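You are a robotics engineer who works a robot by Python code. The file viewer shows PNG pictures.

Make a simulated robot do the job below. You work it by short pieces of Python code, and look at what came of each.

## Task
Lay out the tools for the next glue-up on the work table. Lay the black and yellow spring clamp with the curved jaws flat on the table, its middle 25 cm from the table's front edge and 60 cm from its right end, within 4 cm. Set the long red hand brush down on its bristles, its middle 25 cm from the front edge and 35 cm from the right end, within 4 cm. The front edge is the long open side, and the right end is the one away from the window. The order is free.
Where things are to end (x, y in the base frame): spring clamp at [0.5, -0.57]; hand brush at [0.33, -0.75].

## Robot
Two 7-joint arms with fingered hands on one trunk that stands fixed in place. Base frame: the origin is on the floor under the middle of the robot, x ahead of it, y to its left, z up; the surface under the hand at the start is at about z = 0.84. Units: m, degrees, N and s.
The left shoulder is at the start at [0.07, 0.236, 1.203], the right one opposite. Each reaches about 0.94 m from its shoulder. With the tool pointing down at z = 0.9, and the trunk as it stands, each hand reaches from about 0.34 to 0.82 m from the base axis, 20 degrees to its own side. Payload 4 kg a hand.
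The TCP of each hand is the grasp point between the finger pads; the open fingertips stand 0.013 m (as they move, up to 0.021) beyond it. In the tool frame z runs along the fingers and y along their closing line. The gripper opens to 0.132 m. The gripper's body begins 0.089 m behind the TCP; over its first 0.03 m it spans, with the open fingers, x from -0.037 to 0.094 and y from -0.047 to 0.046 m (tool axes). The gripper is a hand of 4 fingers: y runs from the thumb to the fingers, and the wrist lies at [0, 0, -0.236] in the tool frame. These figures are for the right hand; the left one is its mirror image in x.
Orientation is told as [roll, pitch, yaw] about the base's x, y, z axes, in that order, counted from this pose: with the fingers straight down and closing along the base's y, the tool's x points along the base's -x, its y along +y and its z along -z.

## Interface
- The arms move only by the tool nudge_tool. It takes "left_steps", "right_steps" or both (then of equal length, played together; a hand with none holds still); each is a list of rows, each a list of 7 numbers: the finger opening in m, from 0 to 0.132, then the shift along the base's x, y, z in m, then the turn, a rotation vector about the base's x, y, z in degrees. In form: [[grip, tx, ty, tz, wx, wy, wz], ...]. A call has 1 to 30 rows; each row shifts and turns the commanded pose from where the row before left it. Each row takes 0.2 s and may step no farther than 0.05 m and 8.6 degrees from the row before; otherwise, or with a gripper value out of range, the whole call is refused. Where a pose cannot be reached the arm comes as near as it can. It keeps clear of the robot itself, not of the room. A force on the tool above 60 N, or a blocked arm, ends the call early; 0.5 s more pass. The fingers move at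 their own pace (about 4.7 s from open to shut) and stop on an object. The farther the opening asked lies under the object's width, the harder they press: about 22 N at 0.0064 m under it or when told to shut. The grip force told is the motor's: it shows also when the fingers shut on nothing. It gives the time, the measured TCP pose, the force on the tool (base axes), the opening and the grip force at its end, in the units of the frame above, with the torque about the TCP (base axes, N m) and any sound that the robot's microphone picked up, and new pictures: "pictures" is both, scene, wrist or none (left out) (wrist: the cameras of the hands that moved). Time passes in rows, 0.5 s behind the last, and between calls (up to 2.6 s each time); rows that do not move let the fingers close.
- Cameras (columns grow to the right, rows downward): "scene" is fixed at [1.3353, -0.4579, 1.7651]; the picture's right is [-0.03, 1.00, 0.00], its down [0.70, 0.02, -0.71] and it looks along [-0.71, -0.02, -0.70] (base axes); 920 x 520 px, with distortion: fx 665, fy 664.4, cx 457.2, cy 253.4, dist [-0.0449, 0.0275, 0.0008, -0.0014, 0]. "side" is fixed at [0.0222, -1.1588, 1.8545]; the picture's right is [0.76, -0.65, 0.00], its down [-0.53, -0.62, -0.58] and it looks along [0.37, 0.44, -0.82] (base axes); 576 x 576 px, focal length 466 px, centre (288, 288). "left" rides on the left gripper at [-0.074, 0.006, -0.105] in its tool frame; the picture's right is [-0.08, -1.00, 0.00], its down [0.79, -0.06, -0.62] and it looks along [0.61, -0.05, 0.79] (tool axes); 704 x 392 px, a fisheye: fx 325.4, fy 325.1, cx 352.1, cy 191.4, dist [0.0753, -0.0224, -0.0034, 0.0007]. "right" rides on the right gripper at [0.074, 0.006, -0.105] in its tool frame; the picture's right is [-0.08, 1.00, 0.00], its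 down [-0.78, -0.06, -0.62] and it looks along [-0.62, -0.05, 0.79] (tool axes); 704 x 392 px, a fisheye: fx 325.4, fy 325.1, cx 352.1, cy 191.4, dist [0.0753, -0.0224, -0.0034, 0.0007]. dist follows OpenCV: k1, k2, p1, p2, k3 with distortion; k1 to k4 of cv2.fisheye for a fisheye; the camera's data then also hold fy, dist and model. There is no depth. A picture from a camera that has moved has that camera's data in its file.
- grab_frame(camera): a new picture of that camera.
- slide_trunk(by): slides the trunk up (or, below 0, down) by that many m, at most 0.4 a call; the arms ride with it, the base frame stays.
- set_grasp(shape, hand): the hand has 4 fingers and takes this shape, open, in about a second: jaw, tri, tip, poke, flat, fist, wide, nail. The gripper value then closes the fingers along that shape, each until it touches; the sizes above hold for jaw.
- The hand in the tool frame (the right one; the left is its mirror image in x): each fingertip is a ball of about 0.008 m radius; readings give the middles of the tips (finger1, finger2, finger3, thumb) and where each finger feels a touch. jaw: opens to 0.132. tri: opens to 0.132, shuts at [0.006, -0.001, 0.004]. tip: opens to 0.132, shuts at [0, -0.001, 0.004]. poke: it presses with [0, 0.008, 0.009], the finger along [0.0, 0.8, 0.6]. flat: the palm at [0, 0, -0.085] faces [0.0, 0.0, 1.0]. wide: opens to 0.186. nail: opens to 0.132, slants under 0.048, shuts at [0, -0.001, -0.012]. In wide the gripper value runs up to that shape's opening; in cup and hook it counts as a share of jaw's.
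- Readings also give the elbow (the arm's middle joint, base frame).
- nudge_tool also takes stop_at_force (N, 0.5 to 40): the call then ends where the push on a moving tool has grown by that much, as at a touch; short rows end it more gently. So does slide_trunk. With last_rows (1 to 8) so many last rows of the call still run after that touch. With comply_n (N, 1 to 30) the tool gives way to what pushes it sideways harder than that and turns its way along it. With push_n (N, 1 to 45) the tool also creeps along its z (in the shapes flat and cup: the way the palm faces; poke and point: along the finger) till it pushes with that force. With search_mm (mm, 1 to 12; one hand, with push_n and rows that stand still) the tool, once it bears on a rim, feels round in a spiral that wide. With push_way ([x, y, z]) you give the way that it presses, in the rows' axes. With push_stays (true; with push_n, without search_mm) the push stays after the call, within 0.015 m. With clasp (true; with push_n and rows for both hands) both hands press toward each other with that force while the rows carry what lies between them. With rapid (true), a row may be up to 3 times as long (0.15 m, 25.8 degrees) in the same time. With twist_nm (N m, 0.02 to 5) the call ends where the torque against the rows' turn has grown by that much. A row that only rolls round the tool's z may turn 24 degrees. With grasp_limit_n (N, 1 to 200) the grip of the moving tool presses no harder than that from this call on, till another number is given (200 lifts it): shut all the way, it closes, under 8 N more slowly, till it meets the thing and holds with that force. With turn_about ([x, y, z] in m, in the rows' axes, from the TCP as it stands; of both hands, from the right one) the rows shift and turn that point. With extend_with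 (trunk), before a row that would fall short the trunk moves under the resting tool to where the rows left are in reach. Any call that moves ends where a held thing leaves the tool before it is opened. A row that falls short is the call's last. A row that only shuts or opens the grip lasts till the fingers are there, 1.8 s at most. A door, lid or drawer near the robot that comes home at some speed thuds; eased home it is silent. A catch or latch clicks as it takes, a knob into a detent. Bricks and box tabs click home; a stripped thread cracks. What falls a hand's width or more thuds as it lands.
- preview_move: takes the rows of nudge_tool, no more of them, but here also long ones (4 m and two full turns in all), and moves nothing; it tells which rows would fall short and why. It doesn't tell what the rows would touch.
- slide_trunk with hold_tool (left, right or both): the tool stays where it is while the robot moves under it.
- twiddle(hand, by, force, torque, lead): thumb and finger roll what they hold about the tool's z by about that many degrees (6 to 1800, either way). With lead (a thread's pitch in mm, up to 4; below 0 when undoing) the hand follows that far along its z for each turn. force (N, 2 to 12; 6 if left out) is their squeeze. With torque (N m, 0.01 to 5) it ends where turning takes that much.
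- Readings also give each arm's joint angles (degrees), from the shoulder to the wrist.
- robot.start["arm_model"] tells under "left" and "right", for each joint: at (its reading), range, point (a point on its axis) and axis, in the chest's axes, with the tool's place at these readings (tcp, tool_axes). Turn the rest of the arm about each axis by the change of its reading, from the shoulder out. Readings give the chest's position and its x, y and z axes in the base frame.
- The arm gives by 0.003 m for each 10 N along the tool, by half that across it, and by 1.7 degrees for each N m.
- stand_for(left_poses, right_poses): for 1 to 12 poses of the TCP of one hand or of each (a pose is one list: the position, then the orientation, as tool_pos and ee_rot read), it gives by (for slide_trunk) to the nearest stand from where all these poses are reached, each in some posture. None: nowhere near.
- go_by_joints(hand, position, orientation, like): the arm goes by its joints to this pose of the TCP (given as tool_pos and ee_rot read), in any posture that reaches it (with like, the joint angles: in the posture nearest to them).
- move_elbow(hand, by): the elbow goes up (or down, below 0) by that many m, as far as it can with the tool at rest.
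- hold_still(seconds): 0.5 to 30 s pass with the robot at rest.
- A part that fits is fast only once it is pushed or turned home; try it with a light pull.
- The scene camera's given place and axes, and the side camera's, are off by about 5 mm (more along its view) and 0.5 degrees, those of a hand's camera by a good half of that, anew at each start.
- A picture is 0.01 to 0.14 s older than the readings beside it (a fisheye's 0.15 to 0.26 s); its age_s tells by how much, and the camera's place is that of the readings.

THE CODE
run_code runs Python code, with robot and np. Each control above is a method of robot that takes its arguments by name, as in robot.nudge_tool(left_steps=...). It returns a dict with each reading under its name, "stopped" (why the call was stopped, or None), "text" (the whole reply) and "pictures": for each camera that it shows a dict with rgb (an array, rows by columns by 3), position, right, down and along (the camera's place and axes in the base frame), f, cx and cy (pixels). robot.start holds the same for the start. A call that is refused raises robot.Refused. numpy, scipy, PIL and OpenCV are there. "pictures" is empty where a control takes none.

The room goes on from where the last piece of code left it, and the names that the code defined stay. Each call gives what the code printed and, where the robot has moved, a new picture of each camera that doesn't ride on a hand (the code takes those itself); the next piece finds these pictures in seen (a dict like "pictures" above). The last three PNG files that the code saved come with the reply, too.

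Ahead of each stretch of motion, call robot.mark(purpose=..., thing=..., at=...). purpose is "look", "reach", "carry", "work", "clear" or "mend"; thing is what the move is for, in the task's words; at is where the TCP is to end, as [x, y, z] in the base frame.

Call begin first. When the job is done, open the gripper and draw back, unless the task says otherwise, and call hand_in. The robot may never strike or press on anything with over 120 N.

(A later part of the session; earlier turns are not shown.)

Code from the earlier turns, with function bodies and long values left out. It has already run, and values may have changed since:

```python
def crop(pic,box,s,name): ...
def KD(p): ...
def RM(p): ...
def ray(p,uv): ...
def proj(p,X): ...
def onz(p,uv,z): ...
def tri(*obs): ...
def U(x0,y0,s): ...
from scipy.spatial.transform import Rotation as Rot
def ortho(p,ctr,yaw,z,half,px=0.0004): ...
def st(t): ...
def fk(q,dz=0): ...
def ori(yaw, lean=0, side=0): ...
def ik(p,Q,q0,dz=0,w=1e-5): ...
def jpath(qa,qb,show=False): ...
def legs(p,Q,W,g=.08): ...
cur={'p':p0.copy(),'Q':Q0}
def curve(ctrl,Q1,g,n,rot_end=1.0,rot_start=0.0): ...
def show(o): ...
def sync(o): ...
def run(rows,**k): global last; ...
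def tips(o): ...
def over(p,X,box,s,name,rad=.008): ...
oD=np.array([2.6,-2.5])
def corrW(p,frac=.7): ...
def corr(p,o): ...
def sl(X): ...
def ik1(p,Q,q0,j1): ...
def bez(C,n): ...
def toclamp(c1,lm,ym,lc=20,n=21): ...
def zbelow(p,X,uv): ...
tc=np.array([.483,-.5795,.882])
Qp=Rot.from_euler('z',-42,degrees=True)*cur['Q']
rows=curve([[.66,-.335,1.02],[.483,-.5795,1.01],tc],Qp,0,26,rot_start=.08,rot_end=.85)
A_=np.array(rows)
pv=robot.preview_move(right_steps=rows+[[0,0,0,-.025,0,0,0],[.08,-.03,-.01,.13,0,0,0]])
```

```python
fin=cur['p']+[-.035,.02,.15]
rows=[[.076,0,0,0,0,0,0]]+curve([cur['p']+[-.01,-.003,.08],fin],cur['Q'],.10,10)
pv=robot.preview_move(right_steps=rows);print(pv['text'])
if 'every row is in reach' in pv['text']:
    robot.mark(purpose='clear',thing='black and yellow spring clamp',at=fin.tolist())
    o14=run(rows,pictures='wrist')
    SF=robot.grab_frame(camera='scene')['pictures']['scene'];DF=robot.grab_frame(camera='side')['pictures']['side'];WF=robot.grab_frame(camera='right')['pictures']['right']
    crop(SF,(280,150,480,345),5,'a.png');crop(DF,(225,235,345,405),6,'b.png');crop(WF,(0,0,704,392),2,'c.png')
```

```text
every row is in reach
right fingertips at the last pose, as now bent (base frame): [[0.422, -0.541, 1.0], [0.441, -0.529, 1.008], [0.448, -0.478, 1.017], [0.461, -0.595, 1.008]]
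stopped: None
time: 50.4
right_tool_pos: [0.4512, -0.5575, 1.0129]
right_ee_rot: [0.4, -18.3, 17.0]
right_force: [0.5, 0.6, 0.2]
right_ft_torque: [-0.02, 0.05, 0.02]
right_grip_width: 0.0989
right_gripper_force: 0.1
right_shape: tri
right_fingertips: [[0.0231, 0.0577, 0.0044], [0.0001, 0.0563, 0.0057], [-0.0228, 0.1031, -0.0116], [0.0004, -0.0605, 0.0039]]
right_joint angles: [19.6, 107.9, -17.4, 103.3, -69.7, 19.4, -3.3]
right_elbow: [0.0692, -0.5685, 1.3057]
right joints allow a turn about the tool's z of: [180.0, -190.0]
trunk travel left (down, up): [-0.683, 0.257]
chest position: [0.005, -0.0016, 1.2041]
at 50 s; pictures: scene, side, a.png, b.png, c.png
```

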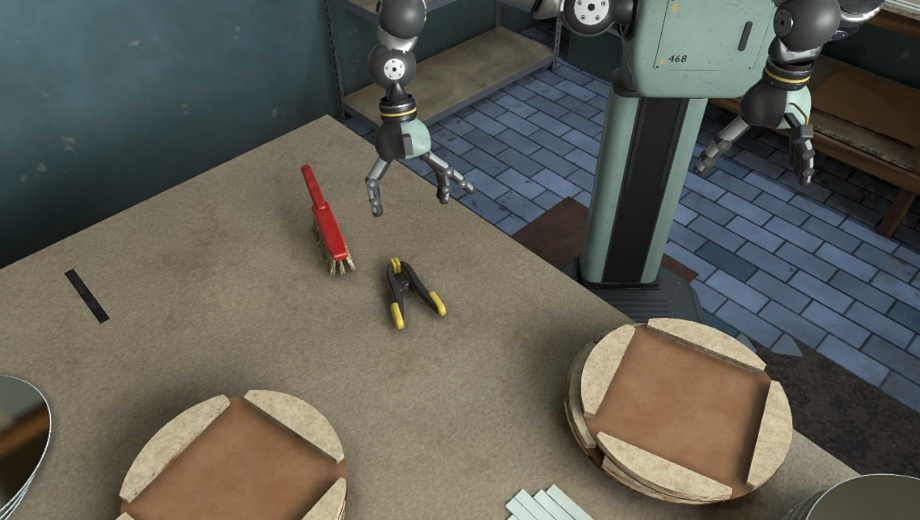

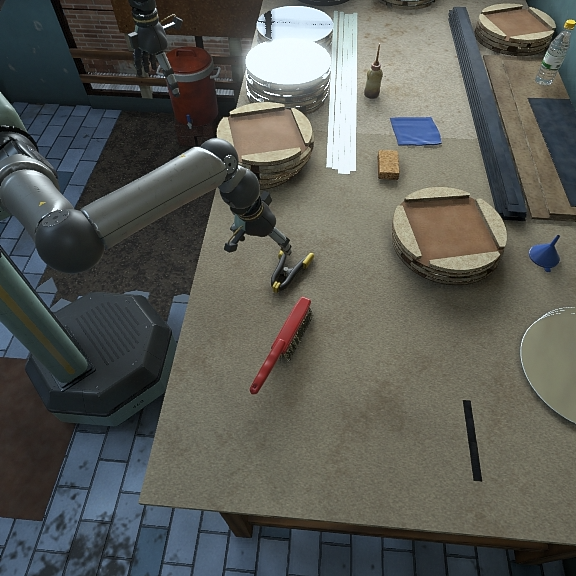

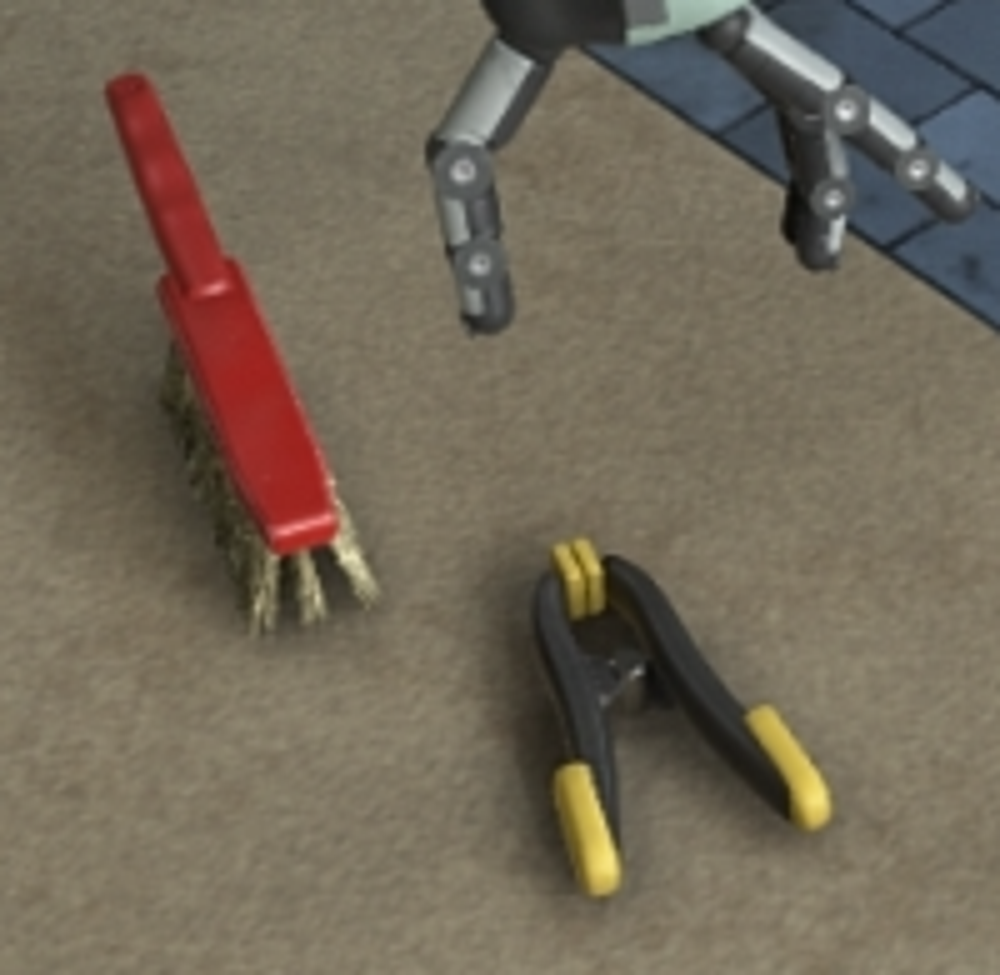

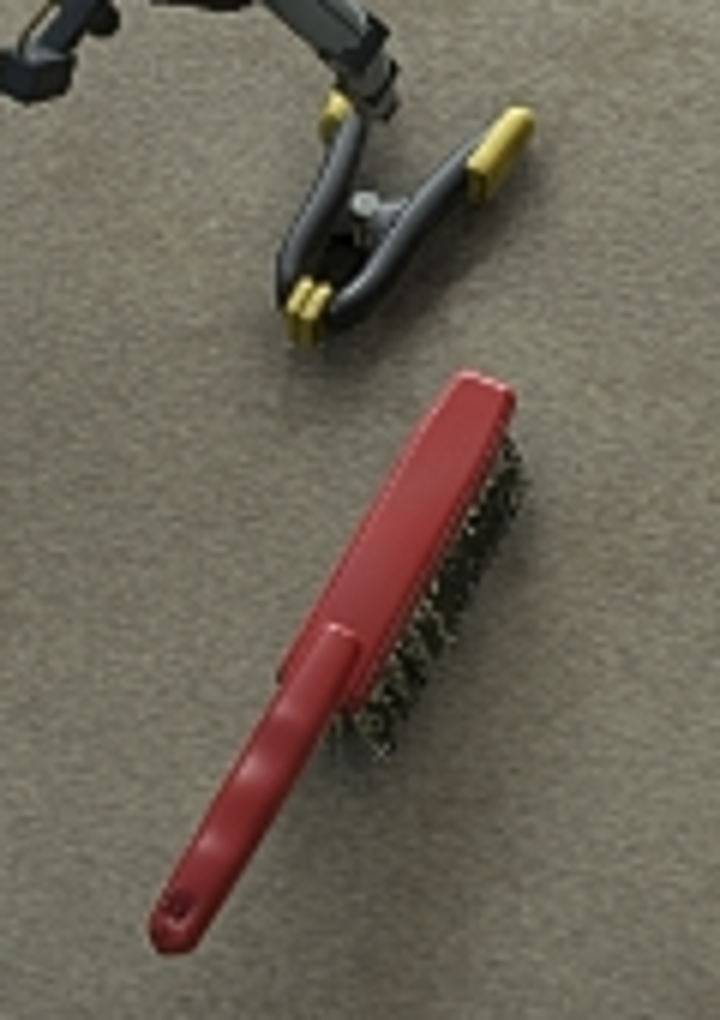

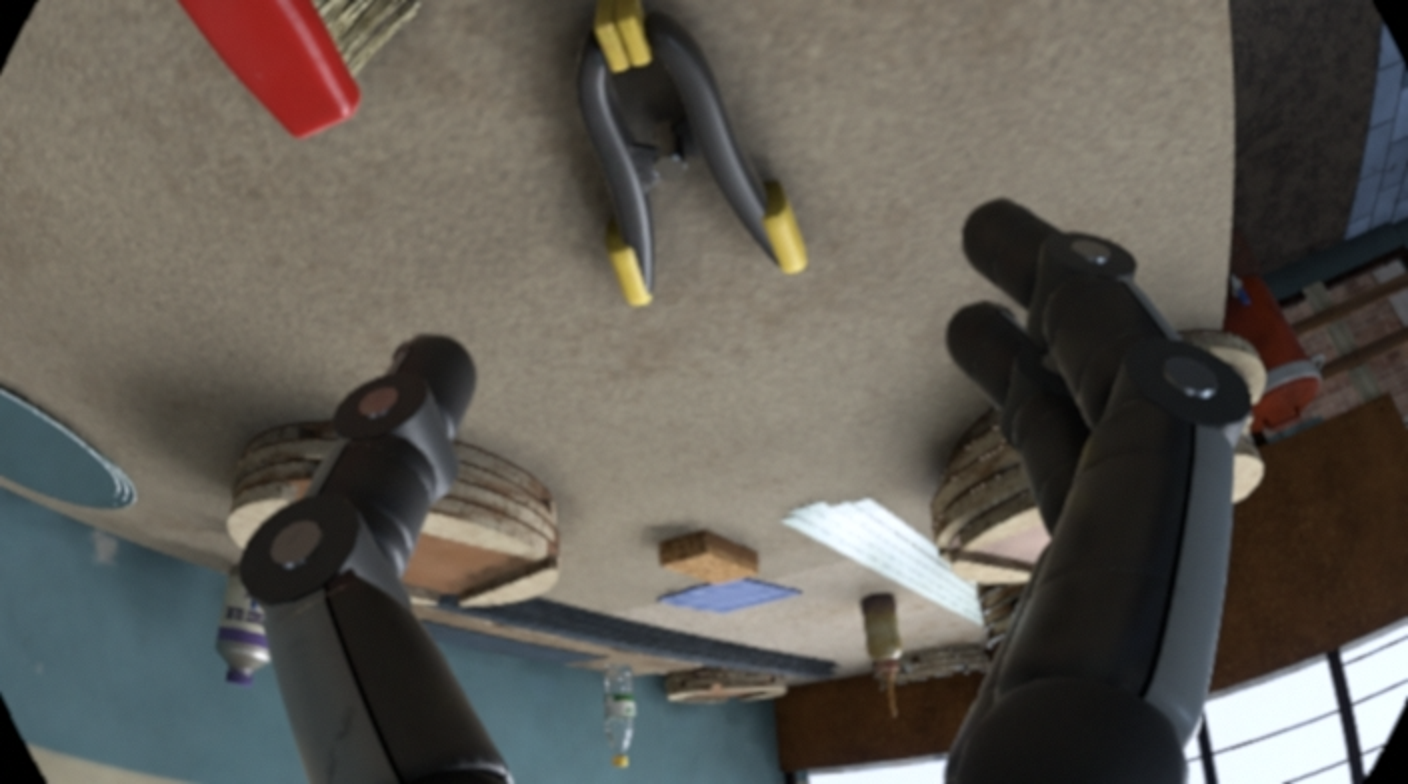

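```python
fa=U(280,150,5);fb=U(225,235,6);Sx,Dx=corr(SF,[-3.7,2.8]),corr(DF,oD)
b1=tri((Sx,fa(127,76)),(Dx,fb(168,945)))[0];b2=tri((Sx,fa(303,527)),(Dx,fb(487,380)))[0];bm=(b1+b2)/2
pv_=tri((Sx,fa(624,662)),(Dx,fb(365,204)))[0];j=tri((Sx,fa(572,543)),(Dx,fb(302,315)))[0]
h=(onz(Sx,fa(603,885),.857)+onz(Sx,fa(818,818),.857))/2;cm=(j+h)/2
cn=np.array([-.0907,-.8234]);u=onz(Sx,(510,237),.84)[:2]-cn;u/=np.linalg.norm(u);w=np.array([u[1],-u[0]])
print(b1,b2,pv_,j)
for n,m,t in (('brush',bm,[.33,-.75]),('clamp',cm,[.5,-.57])): print(n,m,'off',np.linalg.norm(m[:2]-t).round(4),'front',((m[:2]-cn)@w).round(3),'right end',((m[:2]-cn)@u).round(3))
```

```text
[ 0.2091 -0.8121  0.9133] [ 0.4618 -0.6982  0.8975] [ 0.497  -0.5773  0.8657] [ 0.437  -0.6041  0.8661]
brush [ 0.3355 -0.7551  0.9054] off 0.0075 front 0.259 right end 0.345
clamp [ 0.5082 -0.5718  0.8615] off 0.0084 front 0.257 right end 0.597
at 50 s; pictures: none, as the robot has not moved
```

Request:
hand_in()

```text
Handed in.
```

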